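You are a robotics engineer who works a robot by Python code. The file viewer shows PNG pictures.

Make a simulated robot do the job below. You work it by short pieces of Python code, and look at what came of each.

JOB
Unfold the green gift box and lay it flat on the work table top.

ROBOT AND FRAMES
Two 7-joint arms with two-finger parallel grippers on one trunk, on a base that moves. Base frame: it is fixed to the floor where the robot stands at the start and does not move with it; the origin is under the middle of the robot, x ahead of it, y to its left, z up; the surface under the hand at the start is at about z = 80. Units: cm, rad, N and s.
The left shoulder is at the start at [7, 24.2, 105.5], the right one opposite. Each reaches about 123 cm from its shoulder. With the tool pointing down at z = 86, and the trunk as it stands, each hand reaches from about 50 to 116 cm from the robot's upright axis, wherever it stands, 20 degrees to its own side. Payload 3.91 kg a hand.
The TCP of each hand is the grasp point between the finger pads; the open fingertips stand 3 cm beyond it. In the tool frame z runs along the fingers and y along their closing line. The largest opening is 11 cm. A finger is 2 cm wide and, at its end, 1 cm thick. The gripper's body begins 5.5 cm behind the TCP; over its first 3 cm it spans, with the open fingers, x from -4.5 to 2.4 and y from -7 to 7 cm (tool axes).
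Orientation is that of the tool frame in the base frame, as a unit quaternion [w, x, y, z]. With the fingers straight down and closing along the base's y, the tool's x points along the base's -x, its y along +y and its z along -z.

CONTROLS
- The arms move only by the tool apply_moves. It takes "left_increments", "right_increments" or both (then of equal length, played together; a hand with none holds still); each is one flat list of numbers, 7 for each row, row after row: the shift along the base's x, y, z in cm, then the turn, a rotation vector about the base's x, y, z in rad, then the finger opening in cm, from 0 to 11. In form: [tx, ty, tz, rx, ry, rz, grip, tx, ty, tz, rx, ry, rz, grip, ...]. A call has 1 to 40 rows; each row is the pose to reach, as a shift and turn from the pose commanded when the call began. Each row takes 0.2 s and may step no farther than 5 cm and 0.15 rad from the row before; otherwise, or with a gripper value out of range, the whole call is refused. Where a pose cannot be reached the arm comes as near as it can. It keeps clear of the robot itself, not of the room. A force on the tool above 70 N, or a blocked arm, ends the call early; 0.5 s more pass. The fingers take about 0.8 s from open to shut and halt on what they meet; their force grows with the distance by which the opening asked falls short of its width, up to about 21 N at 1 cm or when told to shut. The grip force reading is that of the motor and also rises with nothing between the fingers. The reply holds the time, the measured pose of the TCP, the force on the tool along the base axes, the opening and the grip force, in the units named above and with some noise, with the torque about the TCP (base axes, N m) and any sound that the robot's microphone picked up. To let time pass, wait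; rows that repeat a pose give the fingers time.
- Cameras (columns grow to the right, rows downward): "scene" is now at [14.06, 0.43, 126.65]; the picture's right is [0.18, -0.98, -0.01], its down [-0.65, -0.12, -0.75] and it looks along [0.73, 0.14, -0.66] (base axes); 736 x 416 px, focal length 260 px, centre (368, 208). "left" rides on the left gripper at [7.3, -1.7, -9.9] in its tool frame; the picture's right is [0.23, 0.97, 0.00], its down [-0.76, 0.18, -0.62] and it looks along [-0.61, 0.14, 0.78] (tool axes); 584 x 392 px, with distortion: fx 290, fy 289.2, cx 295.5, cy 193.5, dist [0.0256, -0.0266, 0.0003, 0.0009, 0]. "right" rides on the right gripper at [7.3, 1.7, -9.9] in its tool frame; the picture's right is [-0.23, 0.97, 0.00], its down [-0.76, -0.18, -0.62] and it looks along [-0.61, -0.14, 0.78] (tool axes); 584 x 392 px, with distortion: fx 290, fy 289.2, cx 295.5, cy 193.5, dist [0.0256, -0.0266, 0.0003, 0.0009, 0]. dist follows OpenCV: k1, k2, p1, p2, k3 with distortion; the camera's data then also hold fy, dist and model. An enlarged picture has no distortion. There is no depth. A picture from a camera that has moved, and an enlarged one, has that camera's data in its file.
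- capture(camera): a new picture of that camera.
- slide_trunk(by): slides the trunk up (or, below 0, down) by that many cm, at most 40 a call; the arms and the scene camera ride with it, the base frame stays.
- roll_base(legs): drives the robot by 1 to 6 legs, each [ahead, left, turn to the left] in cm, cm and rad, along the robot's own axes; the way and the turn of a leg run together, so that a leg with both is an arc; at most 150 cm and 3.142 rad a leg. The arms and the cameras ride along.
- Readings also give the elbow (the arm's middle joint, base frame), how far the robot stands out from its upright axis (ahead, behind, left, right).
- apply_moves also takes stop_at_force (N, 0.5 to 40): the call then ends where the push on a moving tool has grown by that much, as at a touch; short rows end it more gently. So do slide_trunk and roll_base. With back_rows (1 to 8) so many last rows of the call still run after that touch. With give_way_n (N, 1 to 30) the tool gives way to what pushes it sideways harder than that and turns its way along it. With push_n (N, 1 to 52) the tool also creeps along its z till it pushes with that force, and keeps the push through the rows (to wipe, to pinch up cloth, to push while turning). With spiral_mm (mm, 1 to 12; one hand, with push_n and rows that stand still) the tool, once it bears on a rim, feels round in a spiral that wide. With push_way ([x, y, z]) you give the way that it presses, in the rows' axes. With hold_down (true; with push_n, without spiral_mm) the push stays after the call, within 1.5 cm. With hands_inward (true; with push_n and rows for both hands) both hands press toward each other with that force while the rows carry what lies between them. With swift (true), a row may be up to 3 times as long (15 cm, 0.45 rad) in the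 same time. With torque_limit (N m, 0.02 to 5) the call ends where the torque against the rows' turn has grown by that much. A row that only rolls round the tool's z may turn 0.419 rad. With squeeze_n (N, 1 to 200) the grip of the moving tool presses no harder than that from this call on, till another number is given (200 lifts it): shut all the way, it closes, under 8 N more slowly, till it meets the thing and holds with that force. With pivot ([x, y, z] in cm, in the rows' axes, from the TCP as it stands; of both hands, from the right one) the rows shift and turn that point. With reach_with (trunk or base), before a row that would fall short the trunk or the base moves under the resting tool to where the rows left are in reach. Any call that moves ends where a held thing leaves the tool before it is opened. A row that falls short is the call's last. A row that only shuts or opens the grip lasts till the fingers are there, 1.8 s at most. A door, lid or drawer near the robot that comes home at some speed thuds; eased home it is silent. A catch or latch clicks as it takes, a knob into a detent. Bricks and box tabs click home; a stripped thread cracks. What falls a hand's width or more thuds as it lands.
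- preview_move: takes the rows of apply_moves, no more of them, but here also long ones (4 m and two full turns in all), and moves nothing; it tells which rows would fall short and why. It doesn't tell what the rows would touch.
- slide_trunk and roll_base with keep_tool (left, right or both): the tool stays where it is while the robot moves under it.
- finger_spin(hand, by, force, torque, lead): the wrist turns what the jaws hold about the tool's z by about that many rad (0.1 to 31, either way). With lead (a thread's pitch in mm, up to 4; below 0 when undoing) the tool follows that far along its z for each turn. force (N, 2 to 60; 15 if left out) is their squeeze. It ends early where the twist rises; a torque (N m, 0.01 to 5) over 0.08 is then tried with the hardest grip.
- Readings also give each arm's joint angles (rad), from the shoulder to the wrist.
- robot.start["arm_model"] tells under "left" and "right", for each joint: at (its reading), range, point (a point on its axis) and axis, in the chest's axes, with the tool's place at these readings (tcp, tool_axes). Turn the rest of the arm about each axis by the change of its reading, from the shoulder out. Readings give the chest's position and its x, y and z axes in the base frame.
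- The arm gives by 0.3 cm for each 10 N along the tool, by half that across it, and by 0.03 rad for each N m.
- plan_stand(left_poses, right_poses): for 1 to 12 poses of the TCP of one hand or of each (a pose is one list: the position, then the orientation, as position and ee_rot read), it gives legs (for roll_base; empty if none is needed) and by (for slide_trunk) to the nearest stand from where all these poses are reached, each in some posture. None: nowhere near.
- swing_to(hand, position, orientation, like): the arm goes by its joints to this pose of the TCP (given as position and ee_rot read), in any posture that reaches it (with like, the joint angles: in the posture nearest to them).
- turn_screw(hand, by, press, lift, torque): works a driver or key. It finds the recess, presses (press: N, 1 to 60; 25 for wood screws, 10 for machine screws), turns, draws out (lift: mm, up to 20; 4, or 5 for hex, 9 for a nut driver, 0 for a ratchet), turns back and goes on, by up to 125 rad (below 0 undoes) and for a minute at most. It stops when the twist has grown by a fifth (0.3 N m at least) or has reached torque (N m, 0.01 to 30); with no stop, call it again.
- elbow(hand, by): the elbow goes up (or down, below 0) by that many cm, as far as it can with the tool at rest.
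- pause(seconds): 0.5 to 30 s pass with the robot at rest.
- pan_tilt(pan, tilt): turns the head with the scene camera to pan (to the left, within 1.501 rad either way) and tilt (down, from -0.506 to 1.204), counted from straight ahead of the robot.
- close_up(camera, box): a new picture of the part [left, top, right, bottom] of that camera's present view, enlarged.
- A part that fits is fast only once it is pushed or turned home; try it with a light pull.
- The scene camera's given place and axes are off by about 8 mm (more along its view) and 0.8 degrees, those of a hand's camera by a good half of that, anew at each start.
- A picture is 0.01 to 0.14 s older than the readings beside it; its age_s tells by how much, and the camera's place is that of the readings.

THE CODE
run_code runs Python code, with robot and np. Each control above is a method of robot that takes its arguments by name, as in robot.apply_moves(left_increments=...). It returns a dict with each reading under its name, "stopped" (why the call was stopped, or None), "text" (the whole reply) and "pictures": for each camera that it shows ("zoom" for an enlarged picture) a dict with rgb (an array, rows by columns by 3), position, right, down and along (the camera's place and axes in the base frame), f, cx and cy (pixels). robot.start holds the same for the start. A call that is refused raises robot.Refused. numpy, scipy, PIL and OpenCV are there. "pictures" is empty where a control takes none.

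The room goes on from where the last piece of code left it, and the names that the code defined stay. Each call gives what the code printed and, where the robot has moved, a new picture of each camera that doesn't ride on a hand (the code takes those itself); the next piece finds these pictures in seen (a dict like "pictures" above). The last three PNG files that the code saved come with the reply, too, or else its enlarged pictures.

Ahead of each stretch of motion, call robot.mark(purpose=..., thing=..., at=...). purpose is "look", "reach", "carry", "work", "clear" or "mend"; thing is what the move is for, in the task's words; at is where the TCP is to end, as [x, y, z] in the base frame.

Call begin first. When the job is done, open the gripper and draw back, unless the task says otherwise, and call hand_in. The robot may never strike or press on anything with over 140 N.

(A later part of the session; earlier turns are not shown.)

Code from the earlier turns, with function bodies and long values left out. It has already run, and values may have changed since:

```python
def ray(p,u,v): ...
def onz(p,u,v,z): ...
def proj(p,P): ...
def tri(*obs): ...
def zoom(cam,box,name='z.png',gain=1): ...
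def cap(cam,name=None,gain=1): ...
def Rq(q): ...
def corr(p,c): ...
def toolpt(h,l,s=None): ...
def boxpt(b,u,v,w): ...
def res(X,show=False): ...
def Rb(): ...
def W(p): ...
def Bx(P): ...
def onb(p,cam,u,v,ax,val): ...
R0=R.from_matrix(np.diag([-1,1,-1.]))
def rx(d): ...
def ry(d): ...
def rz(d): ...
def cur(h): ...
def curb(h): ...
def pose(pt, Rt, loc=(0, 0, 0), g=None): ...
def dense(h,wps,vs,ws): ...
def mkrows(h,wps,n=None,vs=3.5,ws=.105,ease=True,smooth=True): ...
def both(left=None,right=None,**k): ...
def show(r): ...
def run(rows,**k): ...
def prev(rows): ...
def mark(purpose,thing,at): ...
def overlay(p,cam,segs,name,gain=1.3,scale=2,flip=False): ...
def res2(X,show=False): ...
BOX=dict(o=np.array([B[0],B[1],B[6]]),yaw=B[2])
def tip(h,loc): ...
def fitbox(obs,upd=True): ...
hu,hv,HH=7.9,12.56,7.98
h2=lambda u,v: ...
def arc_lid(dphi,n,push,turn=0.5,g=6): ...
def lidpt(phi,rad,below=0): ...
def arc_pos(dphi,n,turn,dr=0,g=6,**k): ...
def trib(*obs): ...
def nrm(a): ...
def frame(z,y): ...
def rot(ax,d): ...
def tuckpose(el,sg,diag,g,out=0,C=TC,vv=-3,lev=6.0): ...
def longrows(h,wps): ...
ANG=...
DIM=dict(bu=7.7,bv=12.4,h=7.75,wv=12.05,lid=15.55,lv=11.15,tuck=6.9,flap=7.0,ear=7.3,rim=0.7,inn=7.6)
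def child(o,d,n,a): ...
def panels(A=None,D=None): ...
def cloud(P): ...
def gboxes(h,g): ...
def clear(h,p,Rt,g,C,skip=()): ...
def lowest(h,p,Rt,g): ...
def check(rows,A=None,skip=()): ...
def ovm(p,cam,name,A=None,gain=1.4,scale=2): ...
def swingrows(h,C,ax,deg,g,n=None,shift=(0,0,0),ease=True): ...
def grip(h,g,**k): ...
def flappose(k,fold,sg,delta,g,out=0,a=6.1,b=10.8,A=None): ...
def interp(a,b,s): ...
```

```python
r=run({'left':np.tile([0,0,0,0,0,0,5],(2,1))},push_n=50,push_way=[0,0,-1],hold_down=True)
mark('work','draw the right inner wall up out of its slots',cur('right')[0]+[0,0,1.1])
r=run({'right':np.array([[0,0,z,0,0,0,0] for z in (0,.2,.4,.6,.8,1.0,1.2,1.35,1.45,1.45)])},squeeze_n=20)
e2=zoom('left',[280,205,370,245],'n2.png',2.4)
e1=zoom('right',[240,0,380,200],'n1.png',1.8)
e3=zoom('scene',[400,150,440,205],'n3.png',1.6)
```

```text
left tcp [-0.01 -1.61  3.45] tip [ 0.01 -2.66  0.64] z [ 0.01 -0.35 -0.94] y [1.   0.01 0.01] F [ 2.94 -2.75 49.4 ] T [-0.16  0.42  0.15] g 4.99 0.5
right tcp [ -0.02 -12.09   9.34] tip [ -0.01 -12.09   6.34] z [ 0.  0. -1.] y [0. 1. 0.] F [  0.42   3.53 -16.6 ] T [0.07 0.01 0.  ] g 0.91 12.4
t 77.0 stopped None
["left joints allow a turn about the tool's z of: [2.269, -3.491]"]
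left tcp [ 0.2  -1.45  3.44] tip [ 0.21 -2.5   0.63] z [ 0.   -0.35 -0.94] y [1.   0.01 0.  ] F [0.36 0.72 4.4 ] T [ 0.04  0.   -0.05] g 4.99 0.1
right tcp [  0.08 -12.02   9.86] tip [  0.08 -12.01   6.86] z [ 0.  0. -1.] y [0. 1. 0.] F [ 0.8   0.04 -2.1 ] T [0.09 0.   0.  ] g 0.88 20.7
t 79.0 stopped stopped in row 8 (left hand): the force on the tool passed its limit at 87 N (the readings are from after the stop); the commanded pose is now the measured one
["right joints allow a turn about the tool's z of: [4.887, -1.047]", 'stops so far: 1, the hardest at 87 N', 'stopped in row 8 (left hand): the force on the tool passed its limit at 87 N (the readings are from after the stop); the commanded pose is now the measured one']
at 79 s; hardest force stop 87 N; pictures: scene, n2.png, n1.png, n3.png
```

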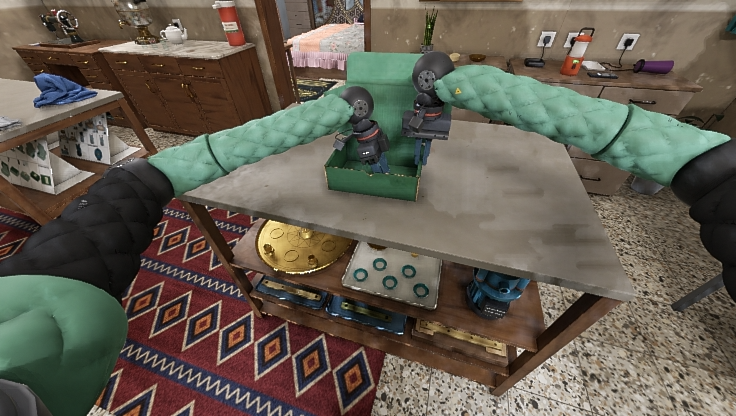

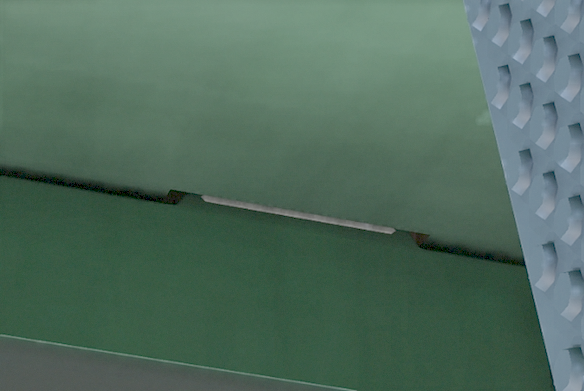

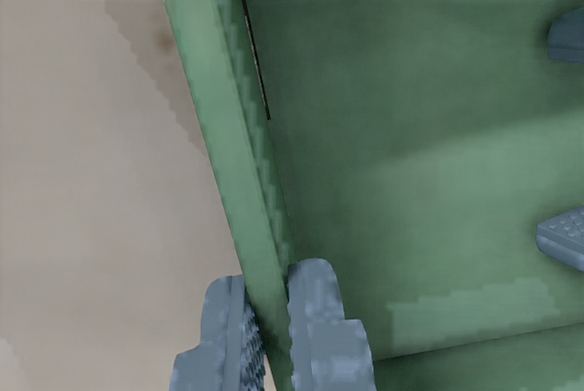

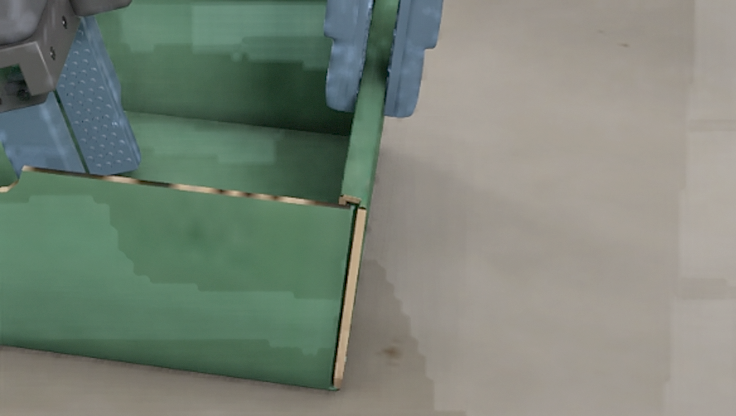

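```python
r=run({'left':np.tile([0,0,0,0,0,0,5],(2,1))},push_n=15,push_way=[0,0,-1],hold_down=True)
rows={'right':swingrows('right',[0,-12.05,7.5],[1,0,0],16,0,n=7)}
print(rows['right'][-1])
mark('work','twist the right wall at its rim to free the tabs',cur('right')[0]+rows['right'][-1,:3])
r=run(rows,stop_at_force=15)
e2=zoom('left',[150,170,450,290],'n2.png',2)
R2=cap('right',gain=1.6)
e3=zoom('scene',[380,140,450,205],'n3.png',1.6)
```

```text
left tcp [ 0.15 -1.45  3.4 ] tip [ 0.16 -2.51  0.59] z [ 0.   -0.35 -0.94] y [1.   0.01 0.  ] F [ 0.21 -2.09 12.8 ] T [-0.09  0.09 -0.04] g 4.99 0.0
right tcp [ -0.07 -12.21   9.8 ] tip [ -0.07 -12.19   6.8 ] z [ 0.    0.01 -1.  ] y [0.01 1.   0.01] F [ 1.96  0.9  -1.  ] T [0.08 0.04 0.04] g 0.88 21.3
t 79.7 stopped None
["left joints allow a turn about the tool's z of: [2.269, -3.491]", 'stops so far: 1, the hardest at 87 N']
[-0.03 -0.63 -0.13  0.28 -0.01  0.    0.  ]
left tcp [ 0.15 -1.45  3.39] tip [ 0.16 -2.51  0.58] z [ 0.   -0.35 -0.94] y [ 1.    0.01 -0.  ] F [ 0.02 -2.4  15.8 ] T [-0.09  0.11  0.  ] g 4.99 0.0
right tcp [ -0.02 -12.75   9.87] tip [ -0.01 -11.95   6.98] z [ 0.    0.27 -0.96] y [0.   0.96 0.27] F [ 3.31 -4.04  4.4 ] T [-0.27 -0.16 -0.03] g 1.09 20.9
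t 81.5 stopped None
["right joints allow a turn about the tool's z of: [4.887, -1.047]", 'stops so far: 1, the hardest at 87 N']
at 82 s; pictures: scene, n2.png, right.png, n3.png
```

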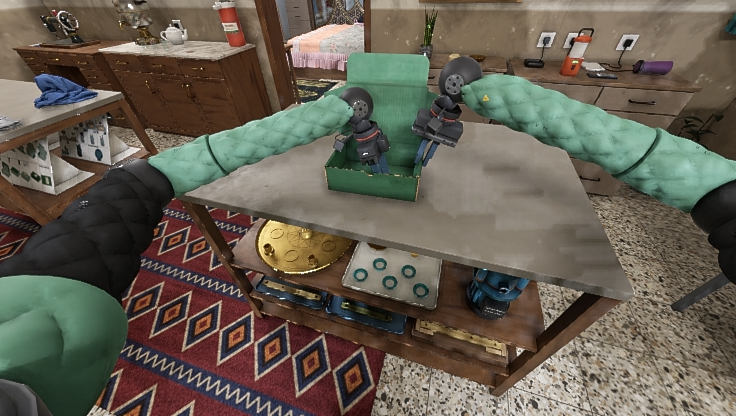

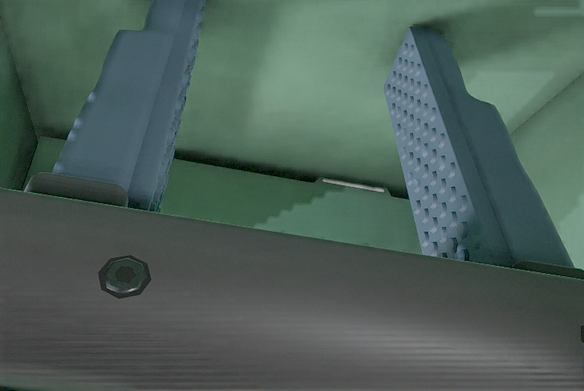

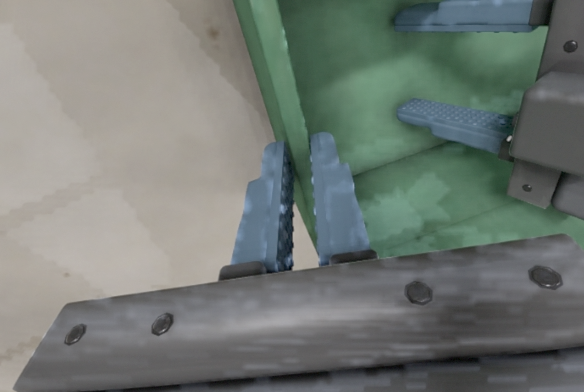

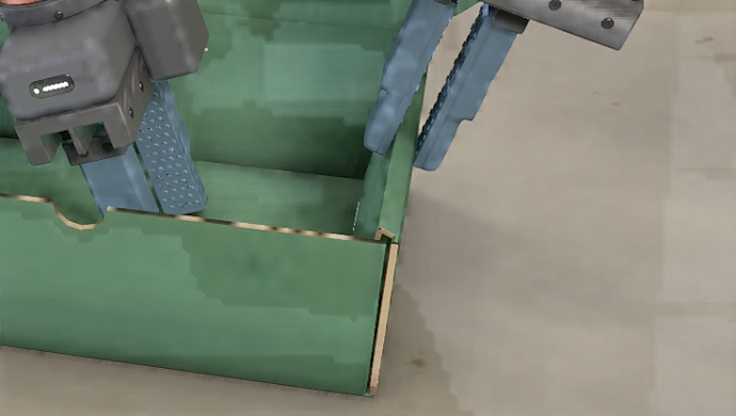

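```python
ANG.update(rR=68,iR=68)
RL3=ry(-30)*R0
pl,rl=cur('left');pr,rr=cur('right')
wl=[(pl+Rb().apply([0,1.5,4]),rl,5),pose((-1,4.5,12.5),interp(Rb().inv()*rl,RL3,.3),(0,0,3),4),pose((-1.5,12.1,10.5),RL3,(0,0,3),3.5)]
wr=[(pr+Rb().apply([0,-.05,.1]),rr,4),pose((0.5,-12.3,11.5),rx(5)*R0,(0,0,3),8),pose((1.5,-11,10.5),rx(-12)*R0,(0,0,3),11)]
rows=both(wl,wr);check(rows);_=prev(rows)
```

```text
left 20 rows; clearance [0.91, 1.33, 2.11, 2.7, 3.43, 4.2, 4.85, 5.28, 5.49, 4.92, 4.5, 4.23, 4.06, 3.88, 3.68, 3.45, 3.23, 3.01, 2.79, 2.51] (0.91, 'lid', 'body') lowest (2.36, 'finger')
right 20 rows; clearance [0.0, 0.0, 0.04, 0.37, 0.79, 1.24, 2.09, 3.04, 4.04, 4.88, 4.82, 4.75, 4.65, 4.49, 4.32, 4.15, 3.97, 3.8, 3.64, 3.48] (0.0, 'iR', 'finger') lowest (6.27, 'finger')
every row is in reach
at 82 s; pictures: scene
```

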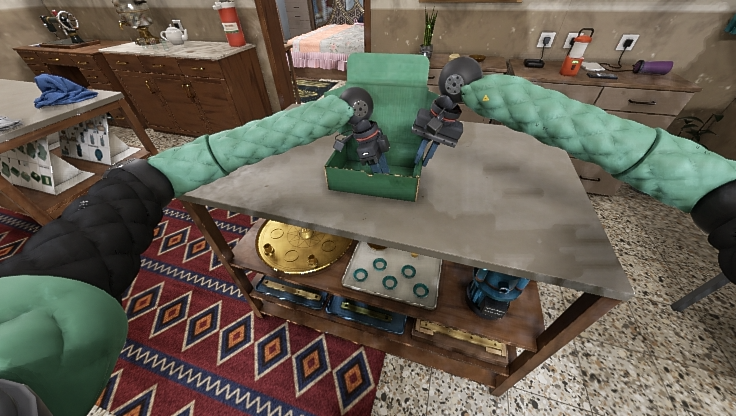

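```python
rows={'right':swingrows('right',[0,-12.15,7.4],[1,0,0],19,0,n=6)}
mark('work','twist the right wall at its rim to free the tabs',cur('right')[0]+rows['right'][-1,:3])
r=run(rows,stop_at_force=15)
e2=zoom('left',[150,150,450,290],'n2.png',2)
R2=cap('right',gain=1.6)
e3=zoom('scene',[380,140,450,205],'n3.png',1.6)
```

```text
left tcp [ 0.21 -1.5   3.3 ] tip [ 0.23 -2.56  0.49] z [ 0.01 -0.35 -0.93] y [1.   0.01 0.  ] F [ 1.78 -1.51 14.7 ] T [-0.06  0.1   0.  ] g 4.99 0.1
right tcp [ -0.   -13.61   9.72] tip [  0.01 -11.92   7.24] z [ 0.    0.57 -0.82] y [0.   0.82 0.57] F [ 0.56 -5.18  5.8 ] T [-0.32 -0.08  0.03] g 1.35 21.5
t 83.2 stopped None
["right joints allow a turn about the tool's z of: [4.887, -0.873]", 'stops so far: 1, the hardest at 87 N']
at 83 s; pictures: scene, n2.png, right.png, n3.png
```

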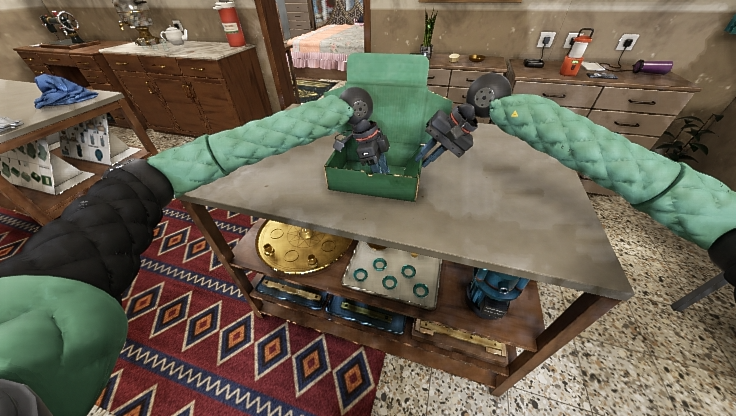

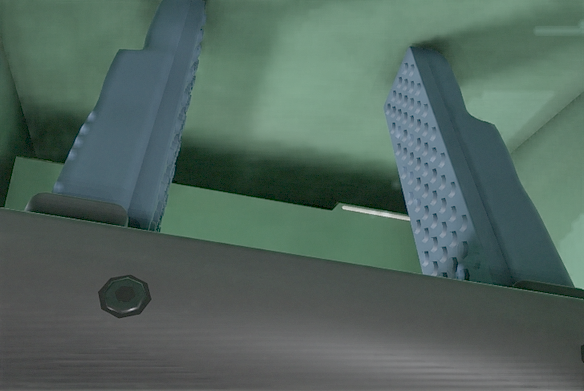

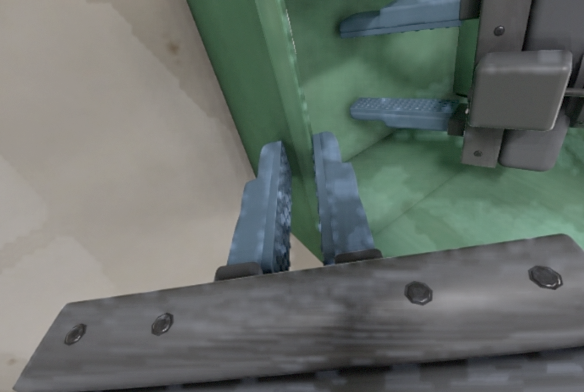

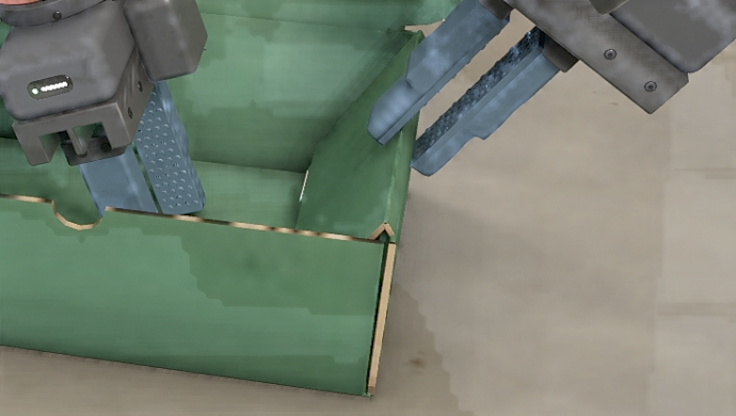

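```python
ANG.update(rR=45,iR=82)
pl,rl=cur('left');pr,rr=cur('right')
wl=[(pl+Rb().apply([-.3,1.5,4]),rl,5),pose((-1.3,4.5,12.5),interp(Rb().inv()*rl,RL3,.3),(0,0,3),4),pose((-1.5,12.1,10.5),RL3,(0,0,3),3.5)]
wr=[(pr+Rb().apply([0,-.15,.2]),rr,4.5),pose((0.5,-13.3,11.5),rx(20)*R0,(0,0,3),8.5),pose((1.5,-11,11),rx(-12)*R0,(0,0,3),11)]
rows=both(wl,wr);check(rows)
mark('reach','right inner wall and left wall of the green gift box',wr[-1][0])
r=run(rows)
R2=cap('right',gain=1.5);L2=cap('left',gain=1.5);a3=zoom('scene',[300,100,470,220],'n3.png',1.4)
ovm(L2,'left','o1.png',gain=1.6);ovm(R2,'right','o2.png',gain=1.6);ovm(a3,'scene','o3.png')
```

```text
left 20 rows; clearance [1.0, 1.57, 2.48, 3.13, 3.87, 4.59, 5.17, 5.29, 5.33, 4.92, 4.5, 4.23, 4.06, 3.88, 3.68, 3.45, 3.23, 3.02, 2.79, 2.51] (1.0, 'lid', 'body') lowest (2.25, 'finger')
right 20 rows; clearance [0.0, 0.15, 0.71, 1.33, 1.91, 2.91, 3.79, 4.73, 4.69, 4.61, 4.53, 4.46, 4.39, 4.33, 4.28, 4.13, 3.98, 3.84, 3.7, 3.58] (0.0, 'rR', 'finger') lowest (5.58, 'finger')
left tcp [-3.16 12.18 12.43] tip [-1.67 12.19  9.82] z [ 0.5   0.   -0.87] y [0. 1. 0.] F [0.18 0.31 0.2 ] T [-0.01 -0.01  0.03] g 3.49 0.0
right tcp [  1.33 -10.39  13.68] tip [  1.32 -10.99  10.74] z [-0.   -0.2  -0.98] y [ 0.01  0.98 -0.2 ] F [-0.84 -1.14 -0.3 ] T [ 0.03 -0.01  0.01] g 11.02 0.0
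t 90.0 stopped None
["left joints allow a turn about the tool's z of: [4.189, -2.269]", "right joints allow a turn about the tool's z of: [4.887, -1.047]", 'stops so far: 1, the hardest at 87 N']
at 90 s; pictures: scene, o1.png, o2.png, o3.png
```

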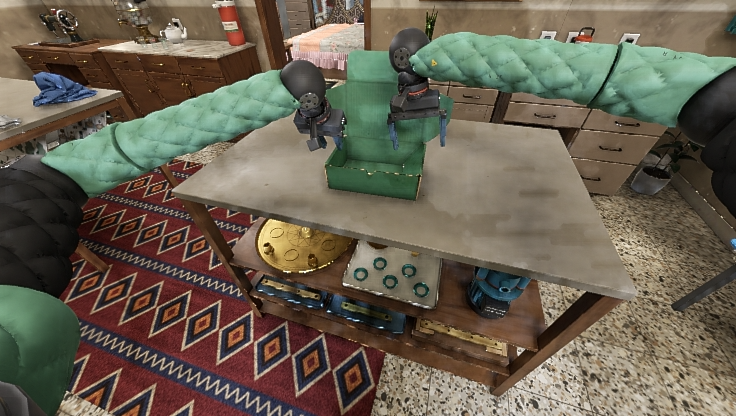

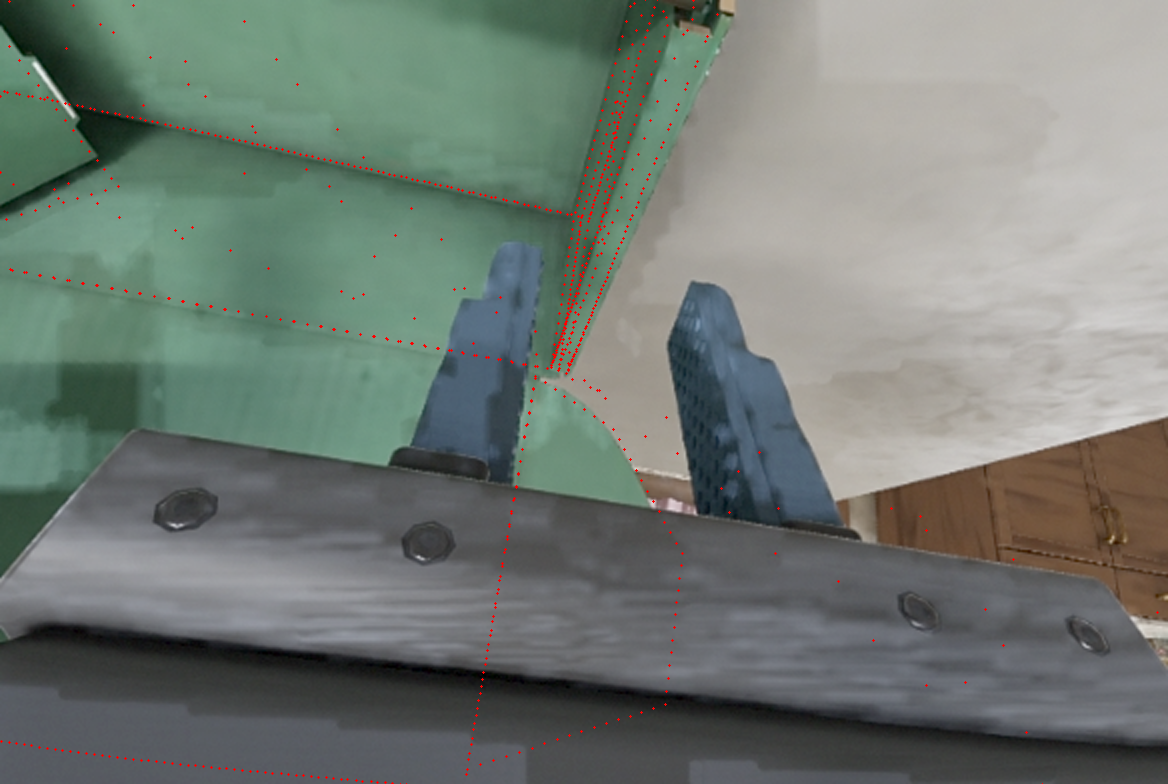

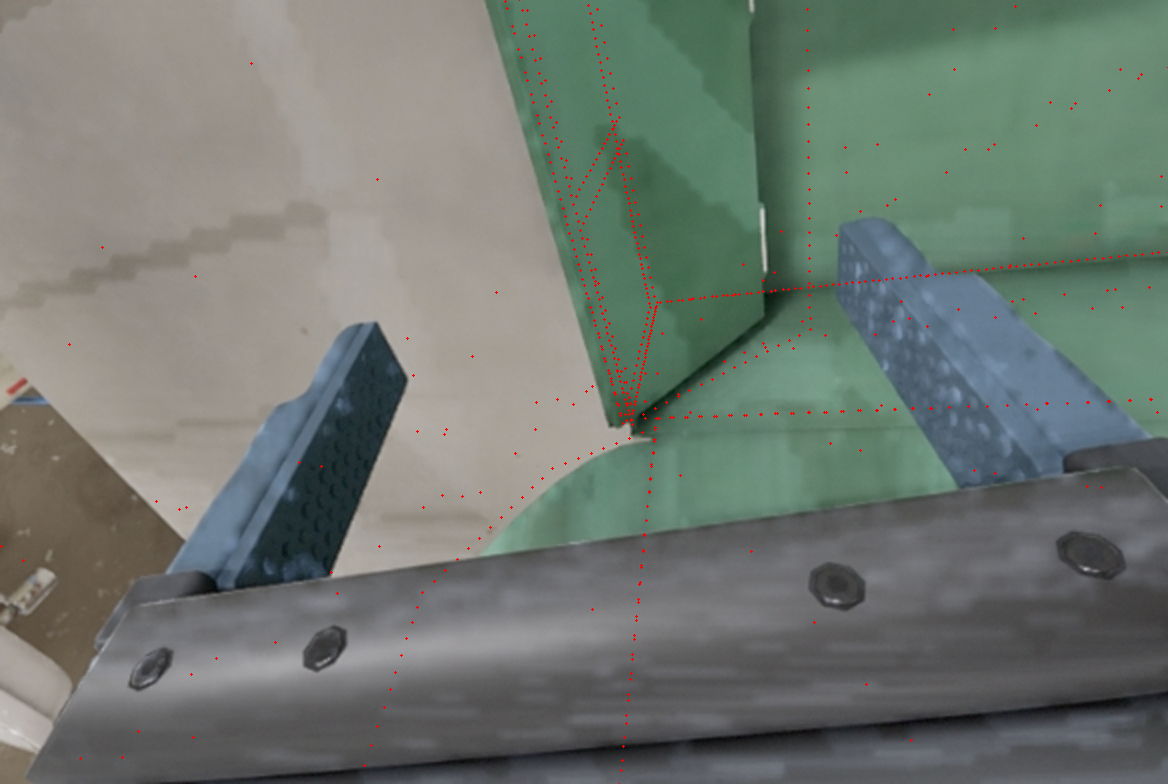

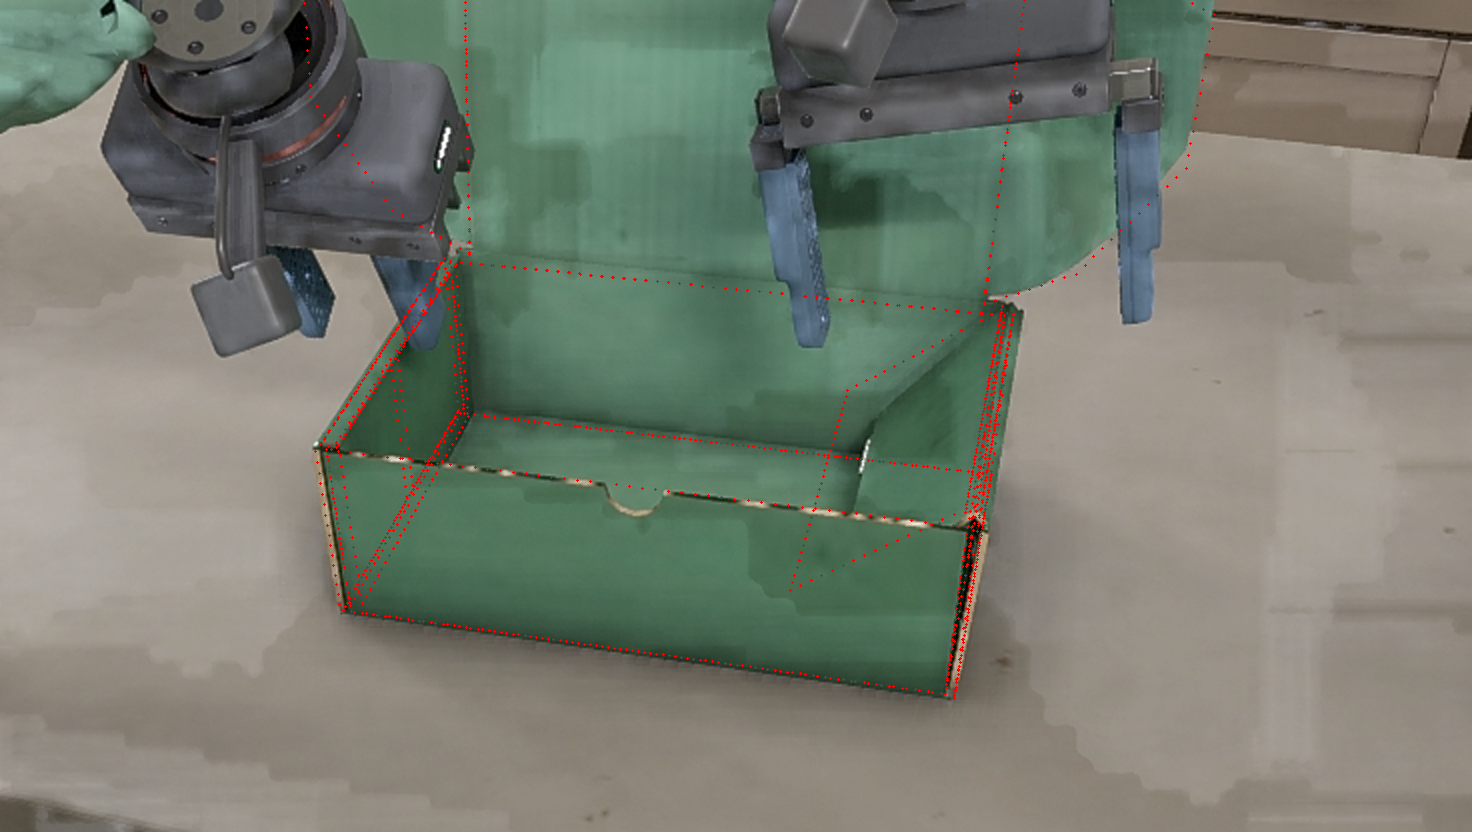

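```python
fitbox([(a3,'scene',(-hu,hv,HH),h2(313,447)),(a3,'scene',(-hu,-hv,0),h2(954,699)),(a3,'scene',(-hu,hv,0),h2(341,612)),(L2,'left',(hu,hv,HH),h2(574,374)),(L2,'left',(-hu,hv,HH),h2(735,15))])
print('edge back corner',trib((R2,'right',*h2(765,317)),(L2,'left',*h2(98,158))))
print('tab',trib((R2,'right',*h2(766,270)),(L2,'left',*h2(77,119))),trib((R2,'right',*h2(764,205)),(L2,'left',*h2(34,60))))
print('outer top back',trib((R2,'right',*h2(609,428)),(a3,'scene',*h2(1023,311))))
print('outer top front',onb(a3,'scene',*h2(989,533),2,7.9))
print('inner top back',onb(R2,'right',*h2(632,420),0,7.3))
```

```text
box [76.25 11.37] -0.0466 res [-0.84  0.42  0.13  0.34 -1.01  0.67 -0.05  0.93 -0.24 -0.04]
edge back corner (array([ 7.63, -7.51,  2.43]), array([0.09, 0.09]))
tab (array([ 5.69, -7.34,  2.22]), array([0.13, 0.13])) (array([ 3.08, -7.28,  2.22]), array([0.1, 0.1]))
outer top back (array([  7.85, -12.98,   8.12]), array([0.05, 0.05]))
outer top front [ -7.92 -12.93   7.9 ]
inner top back [  7.3  -12.02   8.39]
at 90 s; pictures: none, as the robot has not moved
```

```python
ANG.update(oR=86.5,rR=50,iR=91.5);DIM['inn']=7.55
P=panels();print(P['iR']['pts'])
RH=rx(-38)*R0;padR=(0,5.55,3)
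wl=[pose((-1.0,12.1,7.5),RL3,(0,0,3),3.0),pose((-0.5,12.1,4.4),RL3,(0,0,3),2.6)]
wr=[pose((1.3,-5.2,5.5),rx(-30)*R0,padR,11),pose((1.3,-6.3,1.7),RH,padR,11),pose((1.3,-8.05,1.2),RH,padR,11)]
rows=both(wl,wr,vs=2.2);check(rows,skip=('base',));_=prev(rows)
```

```text
[[ -7.3  -12.37   8.35]
 [ -7.3   -7.31   2.74]
 [  7.3   -7.31   2.74]
 [  7.3  -12.37   8.35]]
left 8 rows; clearance [1.6, 1.26, 1.15, 1.07, 1.02, 0.97, 0.93, 0.9] (0.9, 'iL', 'finger2') lowest (3.9, 'finger')
right 8 rows; clearance [3.51, 3.35, 3.12, 2.82, 2.45, 1.34, 1.26, 0.32] (0.32, 'iR', 'finger') lowest (0.58, 'finger')
every row is in reach
at 90 s; pictures: scene
```

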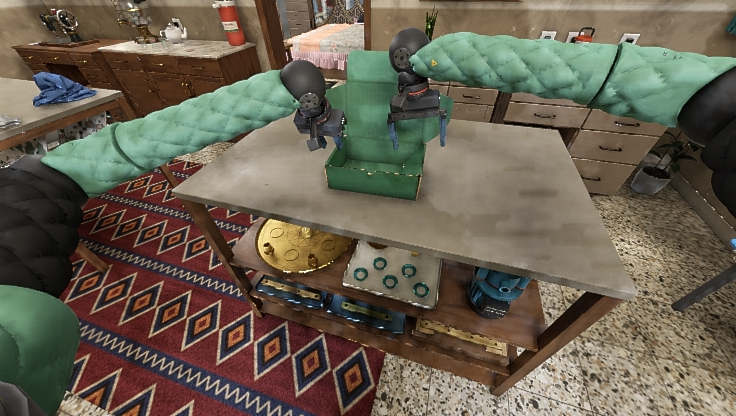

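```python
wr[-1]=pose((1.3,-7.95,1.2),RH,padR,11)
rows=both(wl,wr,vs=1.8)
mark('reach','free edge of the right inner wall',wr[-1][0])
r=run(rows)
r=grip('left',0,squeeze_n=20)
print(tip('right',padR))
R2=cap('right',gain=1.6);L2=cap('left',gain=1.6);a3=zoom('scene',[300,100,470,220],'n3.png',1.4)
```

```text
left tcp [-2.02 11.93  6.99] tip [-0.52 11.91  4.39] z [ 0.5  -0.   -0.87] y [-0.    1.   -0.01] F [0.08 0.4  0.  ] T [ 0.01 -0.03 -0.05] g 2.62 0.1
right tcp [  1.26 -10.33   6.84] tip [  1.27 -12.16   4.46] z [ 0.   -0.61 -0.79] y [-0.    0.79 -0.61] F [0.57 0.63 1.  ] T [-0.02 -0.03  0.02] g 11.02 0.1
t 92.3 stopped None
["left joints allow a turn about the tool's z of: [4.189, -2.443]", "right joints allow a turn about the tool's z of: [4.887, -1.047]", 'stops so far: 1, the hardest at 87 N']
left tcp [-2.04 11.91  6.99] tip [-0.53 11.89  4.39] z [ 0.5  -0.   -0.87] y [-0.    1.   -0.01] F [-0.42  0.38  0.8 ] T [-0.01  0.03 -0.04] g 0.9 21.2
right tcp [  1.28 -10.35   6.83] tip [  1.28 -12.18   4.45] z [ 0.   -0.61 -0.79] y [-0.    0.79 -0.61] F [-1.14  0.75  0.3 ] T [-0.01  0.01 -0.01] g 11.02 0.1
t 92.8 stopped None
["left joints allow a turn about the tool's z of: [4.189, -2.443]", 'stops so far: 1, the hardest at 87 N']
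[ 1.27 -7.78  1.07]
at 93 s; pictures: scene, right.png, left.png, n3.png
```

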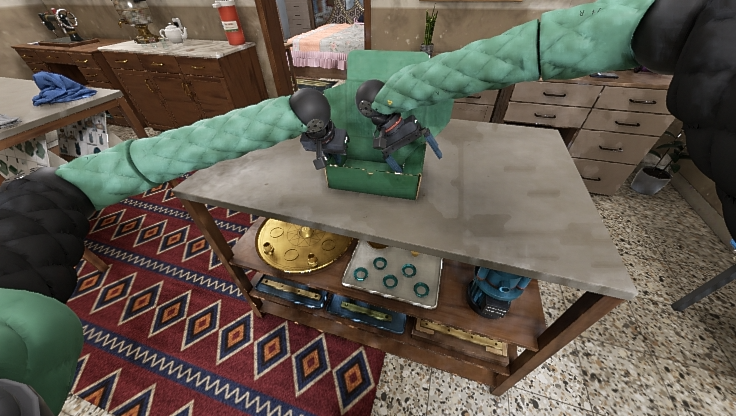

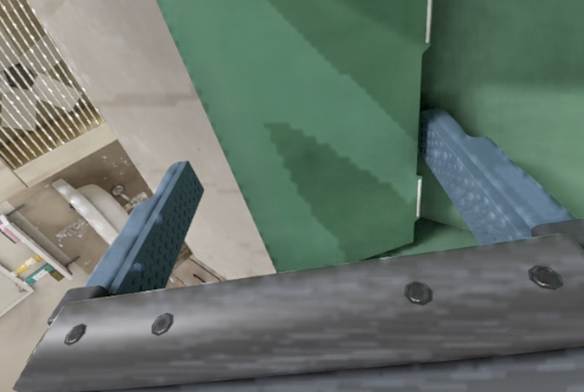

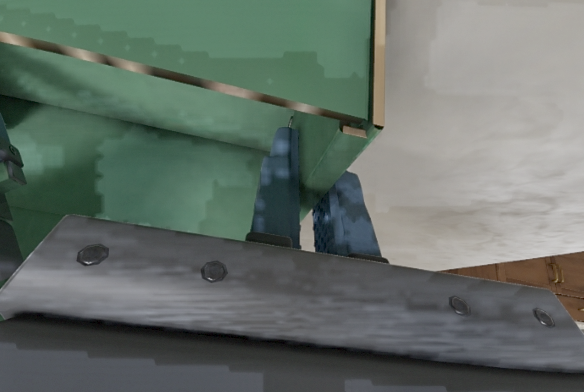

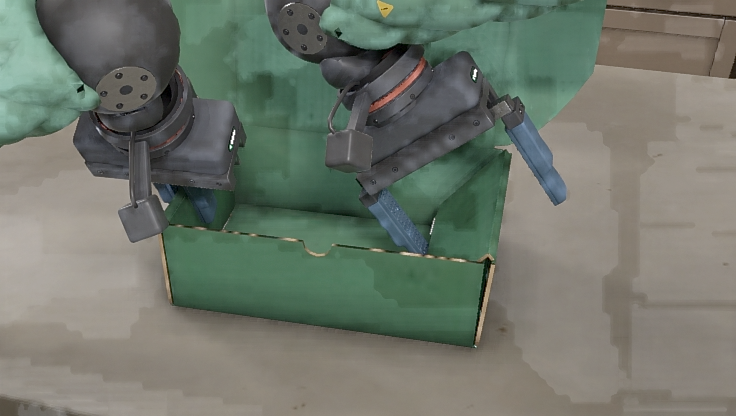

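```python
BOX['o']=W([0,-.2,0])
edgeR=(0,5.55,1.4)
path=[(-7.5,2.4),(-7.2,3.2),(-6.75,4.2),(-6.6,5.3),(-6.9,6.7),(-7.7,7.8)]
w=[pose((1.3,v,z),RH,edgeR,11) for v,z in path]
mark('work','lift the right inner wall',w[-1][0])
r=run({'right':mkrows('right',w,vs=.6,ease=False)},stop_at_force=9)
print(tip('right',edgeR))
R2=cap('right',gain=1.6);a3=zoom('scene',[300,100,470,220],'n3.png',1.4)
```

```text
left tcp [-1.87 11.97  7.13] tip [-0.36 11.89  4.54] z [ 0.5  -0.03 -0.86] y [ 0.01  1.   -0.02] F [ 0.01 -0.3  -1.4 ] T [ 0.13  0.07 -0.01] g 0.9 21.4
right tcp [  1.34 -10.02  10.21] tip [  1.35 -11.86   7.84] z [ 0.   -0.61 -0.79] y [-0.    0.79 -0.61] F [-0.83  0.66  0.1 ] T [-0.    0.01 -0.02] g 11.02 0.0
t 95.5 stopped stopped in row 10 (right hand): the force on the tool changed by as much as was asked; the commanded pose now lies on the row's line, as far along as the tool got
["right joints allow a turn about the tool's z of: [5.061, -1.047]", 'stops so far: 1, the hardest at 87 N', "stopped in row 10 (right hand): the force on the tool changed by as much as was asked; the commanded pose now lies on the row's line, as far along as the tool got"]
[ 1.34 -6.49  5.7 ]
at 96 s; pictures: scene, right.png, n3.png
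```

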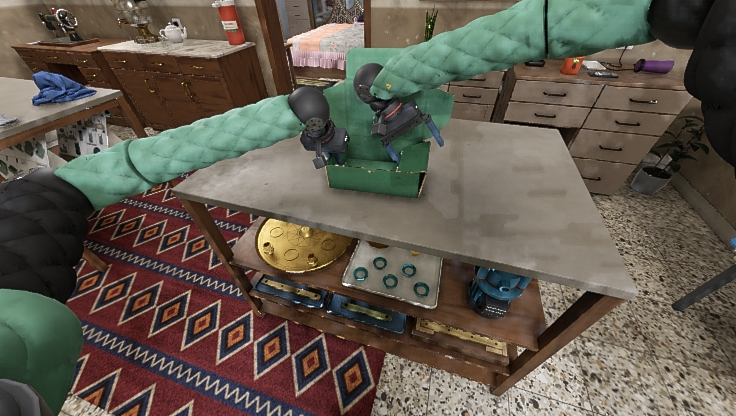

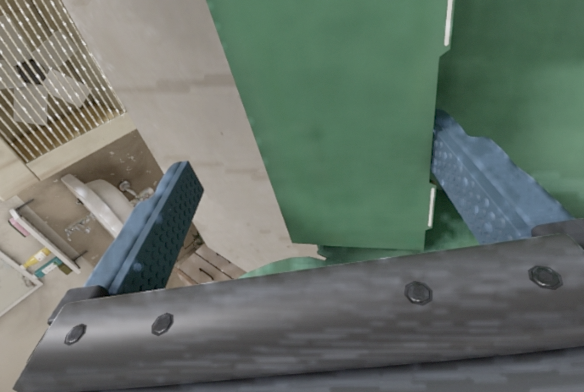

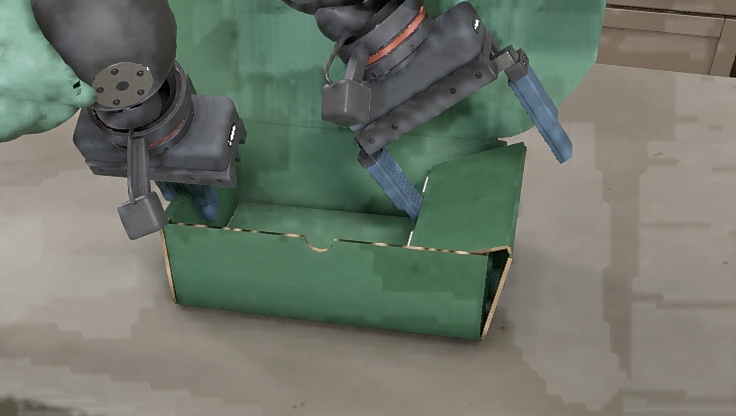

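```python
print('edge',trib((R2,'right',424,249),(a3,'scene',430,167)),'tab',trib((R2,'right',432,228),(a3,'scene',427,177)))
print('outer',trib((R2,'right',291,243),(a3,'scene',525,146)))
print(onb(a3,'scene',481,340,0,-7.9),onb(a3,'scene',511,252,0,-7.9),onb(a3,'scene',175,303,0,-7.9))
print(tip('right',padR))
```

```text
edge (array([ 6.81, -6.29,  6.75]), array([0.15, 0.15])) tab (array([ 5.68, -6.17,  6.33]), array([0.05, 0.05]))
outer (array([  7.61, -13.7 ,   9.17]), array([0.23, 0.23]))
[ -7.9  -12.5    0.83] [ -7.9  -13.68   8.99] [-7.9  12.    0.39]
[ 1.34 -7.47  4.43]
at 96 s; pictures: none, as the robot has not moved
```

```python
edgeR=(0,5.55,0.7)
path=[(-6.2,7.4),(-6.9,8.5),(-8.2,9.6),(-10,11.2),(-12.0,13.0)]
w=[pose((1.3,v,z),RH,edgeR,11) for v,z in path]
mark('work','lift the right inner wall',w[-1][0])
r=run({'right':mkrows('right',w,vs=.8,ease=False)},stop_at_force=9)
print(tip('right',edgeR))
R2=cap('right',gain=1.6);a3=zoom('scene',[300,80,490,220],'n3.png',1.4)
```

```text
left tcp [-1.9  11.99  7.13] tip [-0.39 11.91  4.54] z [ 0.5  -0.03 -0.86] y [ 0.    1.   -0.03] F [ 0.33 -0.59 -0.6 ] T [-0.03  0.07  0.01] g 0.9 20.7
right tcp [  1.17 -16.13  17.07] tip [  1.16 -18.    14.72] z [-0.01 -0.62 -0.78] y [ 0.    0.78 -0.62] F [ 0.09  0.3  -0.5 ] T [0.01 0.01 0.01] g 11.02 0.1
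t 99.7 stopped None
["right joints allow a turn about the tool's z of: [5.061, -1.047]", 'stops so far: 1, the hardest at 87 N']
[  1.17 -12.22  13.07]
at 100 s; pictures: scene, right.png, n3.png
```

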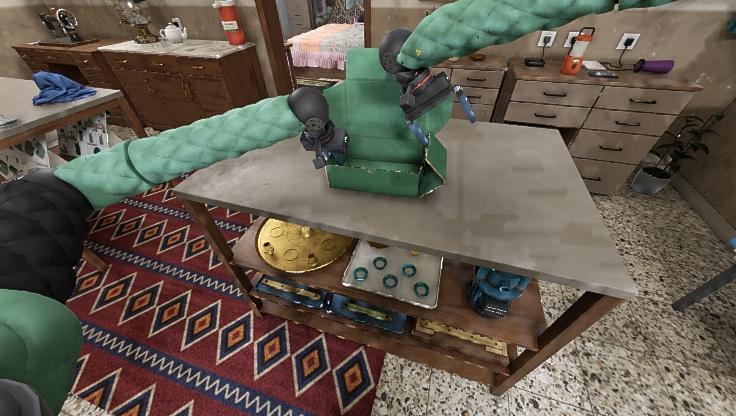

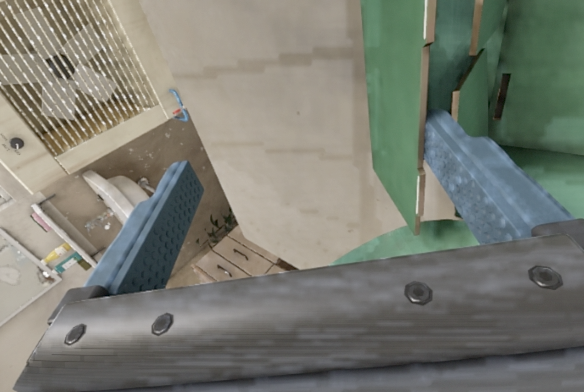

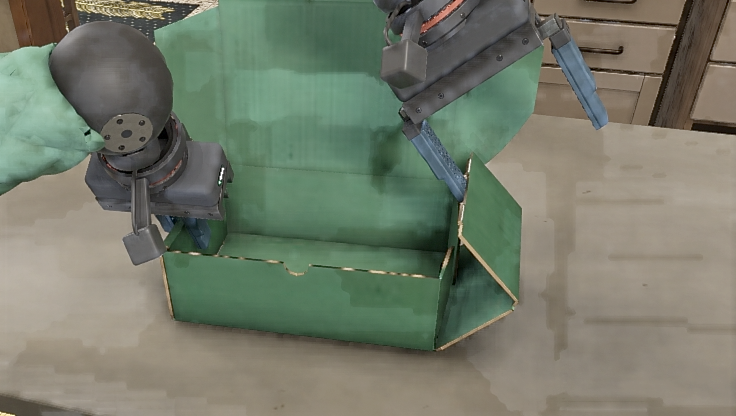

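```python
print('edge',trib((R2,'right',417,233),(a3,'scene',470,157)))
print('crease',trib((R2,'right',372,167),(a3,'scene',520,208)))
for uv in ((460,235),(515,302),(515,309),(438,350)): print(onb(a3,'scene',*uv,0,-7.6))
print(tip('right',padR))
f=zoom('scene',[405,120,460,205],'n1.png',1.5)
```

```text
edge (array([  7.58, -13.23,  11.88]), array([0.25, 0.25]))
crease (array([  7.2 , -18.47,   7.34]), array([0.17, 0.17]))
[ -7.6  -13.13  12.52]
[ -7.6  -18.29   6.84]
[ -7.6  -18.41   6.15]
[ -7.6  -12.72   0.74]
[  1.16 -13.65  11.27]
at 100 s; pictures: n1.png
```

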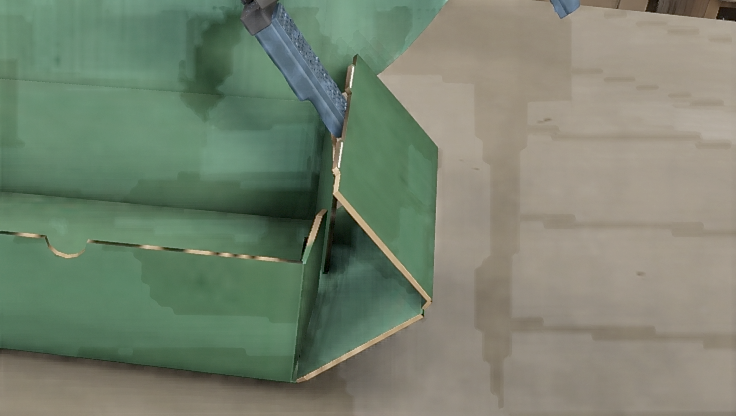

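```python
RG=rx(-42)*R0
p0,r0=curb('right');t0=tip('right',padR)
rows=[]
for s in np.arange(1,8)/7:
    g=11+(0.3-11)*s;Rt=interp(r0,RG,s)
    t=t0+s*np.array([0,-1.05,-1.2])
    p=t-Rt.apply([0,g/2+.05,3])
    rows.append(np.r_[Rb().apply(p-p0),Rb().apply((Rt*r0.inv()).as_rotvec()),g])
rows.append(rows[-1].copy());rows[-1][6]=0
rows=np.array(rows)
mark('reach','grip the right inner wall',cur('right')[0]+rows[-1,:3])
r=run({'right':rows},squeeze_n=20)
R2=cap('right',gain=1.6);a3=zoom('scene',[300,80,490,220],'n3.png',1.4);f=zoom('scene',[405,120,460,205],'n1.png',1.5)
```

```text
left tcp [-1.86 12.05  7.19] tip [-0.36 11.98  4.59] z [ 0.5  -0.02 -0.87] y [ 0.    1.   -0.02] F [-0.27  1.39 -1.2 ] T [0.3  0.03 0.06] g 0.9 21.2
right tcp [  1.34 -12.76  12.34] tip [  1.35 -14.77  10.11] z [ 0.   -0.67 -0.74] y [ 0.    0.74 -0.67] F [-0.58 -0.43  0.4 ] T [-0.11  0.   -0.03] g 0.25 20.8
t 101.8 stopped None
["right joints allow a turn about the tool's z of: [5.061, -1.047]", 'stops so far: 1, the hardest at 87 N']
at 102 s; pictures: scene, right.png, n3.png, n1.png
```

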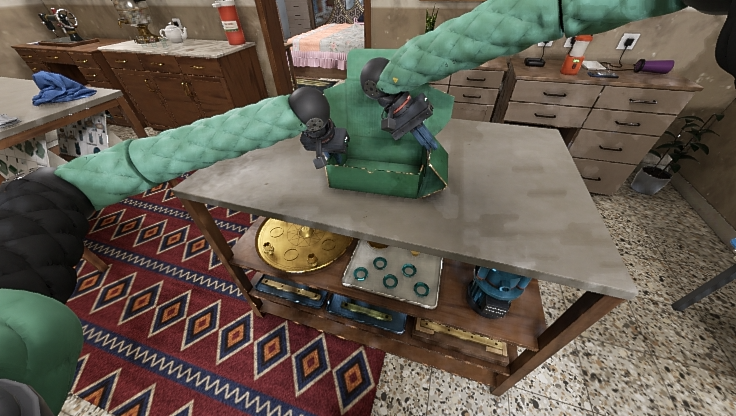

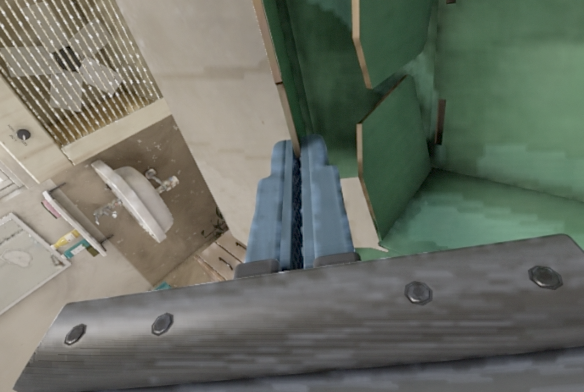

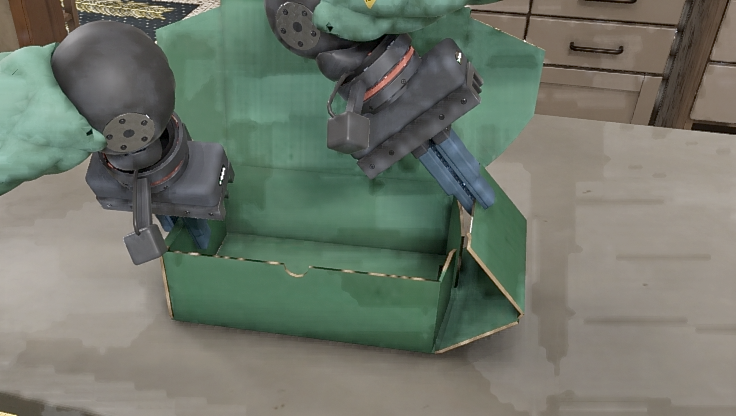

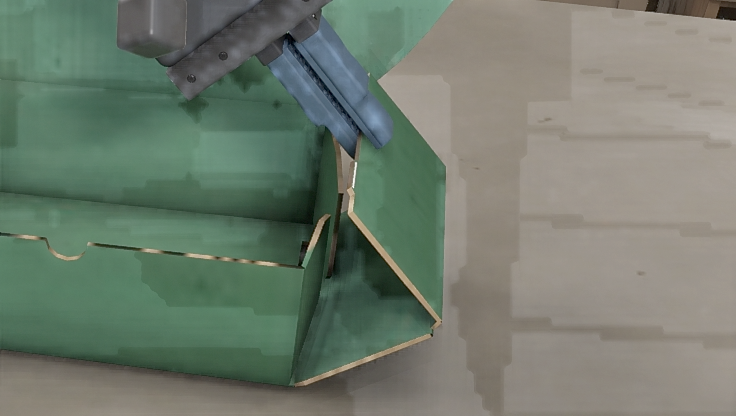

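```python
pts=[onb(f,'scene',*uv,0,u) for uv,u in (((350,214),-7.3),((439,323),-7.4),((431,335),-7.9),((297,384),-7.9))]
for p in pts: print(p)
for a,b in zip(pts[:-1],pts[1:]): d=a-b;print(np.hypot(d[1],d[2]),np.degrees(np.arctan2(d[2],-d[1])))
print(onb(a3,'scene',173,320,0,-7.9),onb(a3,'scene',161,252,0,-7.9),onb(a3,'scene',440,280,0,-7.8))
print('ears',onb(R2,'right',360,124,2,7.9),onb(R2,'right',382,247,2,7.9),onb(R2,'right',370,86,2,4),onb(R2,'right',356,22,2,7.9))
```

```text
[ -7.3  -13.93  11.16]
[ -7.4  -19.11   5.47]
[ -7.9  -18.81   5.04]
[ -7.9  -12.59   0.71]
7.6915906246930215 132.37920179233737
0.5289726735777254 54.69759799715661
7.578457276630552 34.89311569220335
[-7.9  12.05  0.26] [-7.9  12.2   7.79] [ -7.8  -12.06   8.23]
ears [  0.76 -12.99   7.9 ] [  9.55 -12.31   7.9 ] [  0.63 -14.8    4.  ] [ -3.61 -12.68   7.9 ]
at 102 s; pictures: none, as the robot has not moved
```

```python
L1_,Lr_,L3_=7.65,.68,9.3
def chain(side,B,a1,a2,a3,L3,u,g=0,extra=0):
    # side -1 right, +1 left; angles are elevations from the outward level
    def d(a): a=np.radians(a);return np.array([0,side*np.cos(a),np.sin(a)])
    p=np.array([u,B[0],B[1]])+L1_*d(a1)+Lr_*d(a2)+(L3+extra)*d(a3)
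    return pose(p,rx(-side*(90-a3))*R0,(0,0,0),g)
B0=(-12.5,.6)
print(Bx(chain(-1,B0,33.5,78,132,L3_,1.34)[0]),curb('right')[0])
w=[chain(-1,B0,*(np.array([33.5,78,132])*(1-s)+s*np.array([41,26,11])),L3_,1.34,extra=.1*s) for s in np.linspace(0,1,9)[1:]]
rows={'right':mkrows('right',w,ws=.1)};check(rows,A=dict(oR=41,rR=-15,iR=-15),skip=('oR','rR','iR'));_=prev(rows)
```

```text
[  1.34 -12.8   12.4 ] [  1.34 -12.76  12.34]
right 26 rows; clearance [2.77, 2.94, 3.12, 3.3, 3.49, 3.68, 3.85, 4.01, 4.16, 4.25, 4.31, 4.41, 4.6, 4.89, 5.33, 6.0, 6.87, 7.84, 8.84, 9.4, 9.76, 10.08, 10.37, 10.66, 10.93, 11.18] (2.77, 'lid', 'body') lowest (1.89, 'body')
every row is in reach
at 102 s; pictures: scene
```

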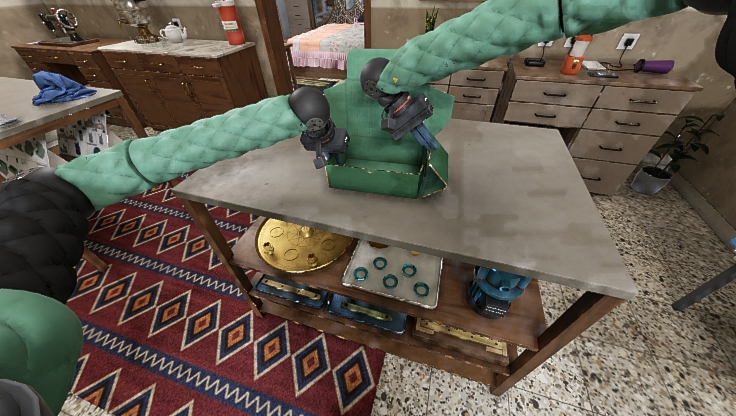

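```python
wA=[chain(-1,B0,*(np.array([33.5,78,132])*(1-s)+s*np.array([41,41,41])),L3_,1.34,extra=.1*s) for s in np.linspace(0,1,7)[1:]]
mark('work','unroll the right side wall',wA[-1][0])
r=run({'right':mkrows('right',wA,ws=.105)})
print(r['right_elbow'],r['right_joint angles'])
a3=zoom('scene',[300,80,540,230],'n3.png',1.4)
```

```text
left tcp [-1.91 12.04  7.16] tip [-0.42 11.97  4.56] z [ 0.5  -0.02 -0.87] y [ 0.    1.   -0.03] F [-0.21  0.29 -1.6 ] T [0.11 0.17 0.1 ] g 0.9 21.1
right tcp [  1.29 -25.8   12.27] tip [  1.3  -23.54  10.3 ] z [ 0.    0.75 -0.66] y [0.   0.66 0.75] F [ 0.54 -0.78 -0.2 ] T [-0.12 -0.16 -0.25] g 0.2 21.2
t 106.0 stopped None
["right joints allow a turn about the tool's z of: [6.109, -0.698]", 'stops so far: 1, the hardest at 87 N']
[42.39, -64.87, 107.17] [1.648, 0.925, -1.67, 1.843, -0.944, 0.871, -2.41]
at 106 s; pictures: scene, n3.png
```

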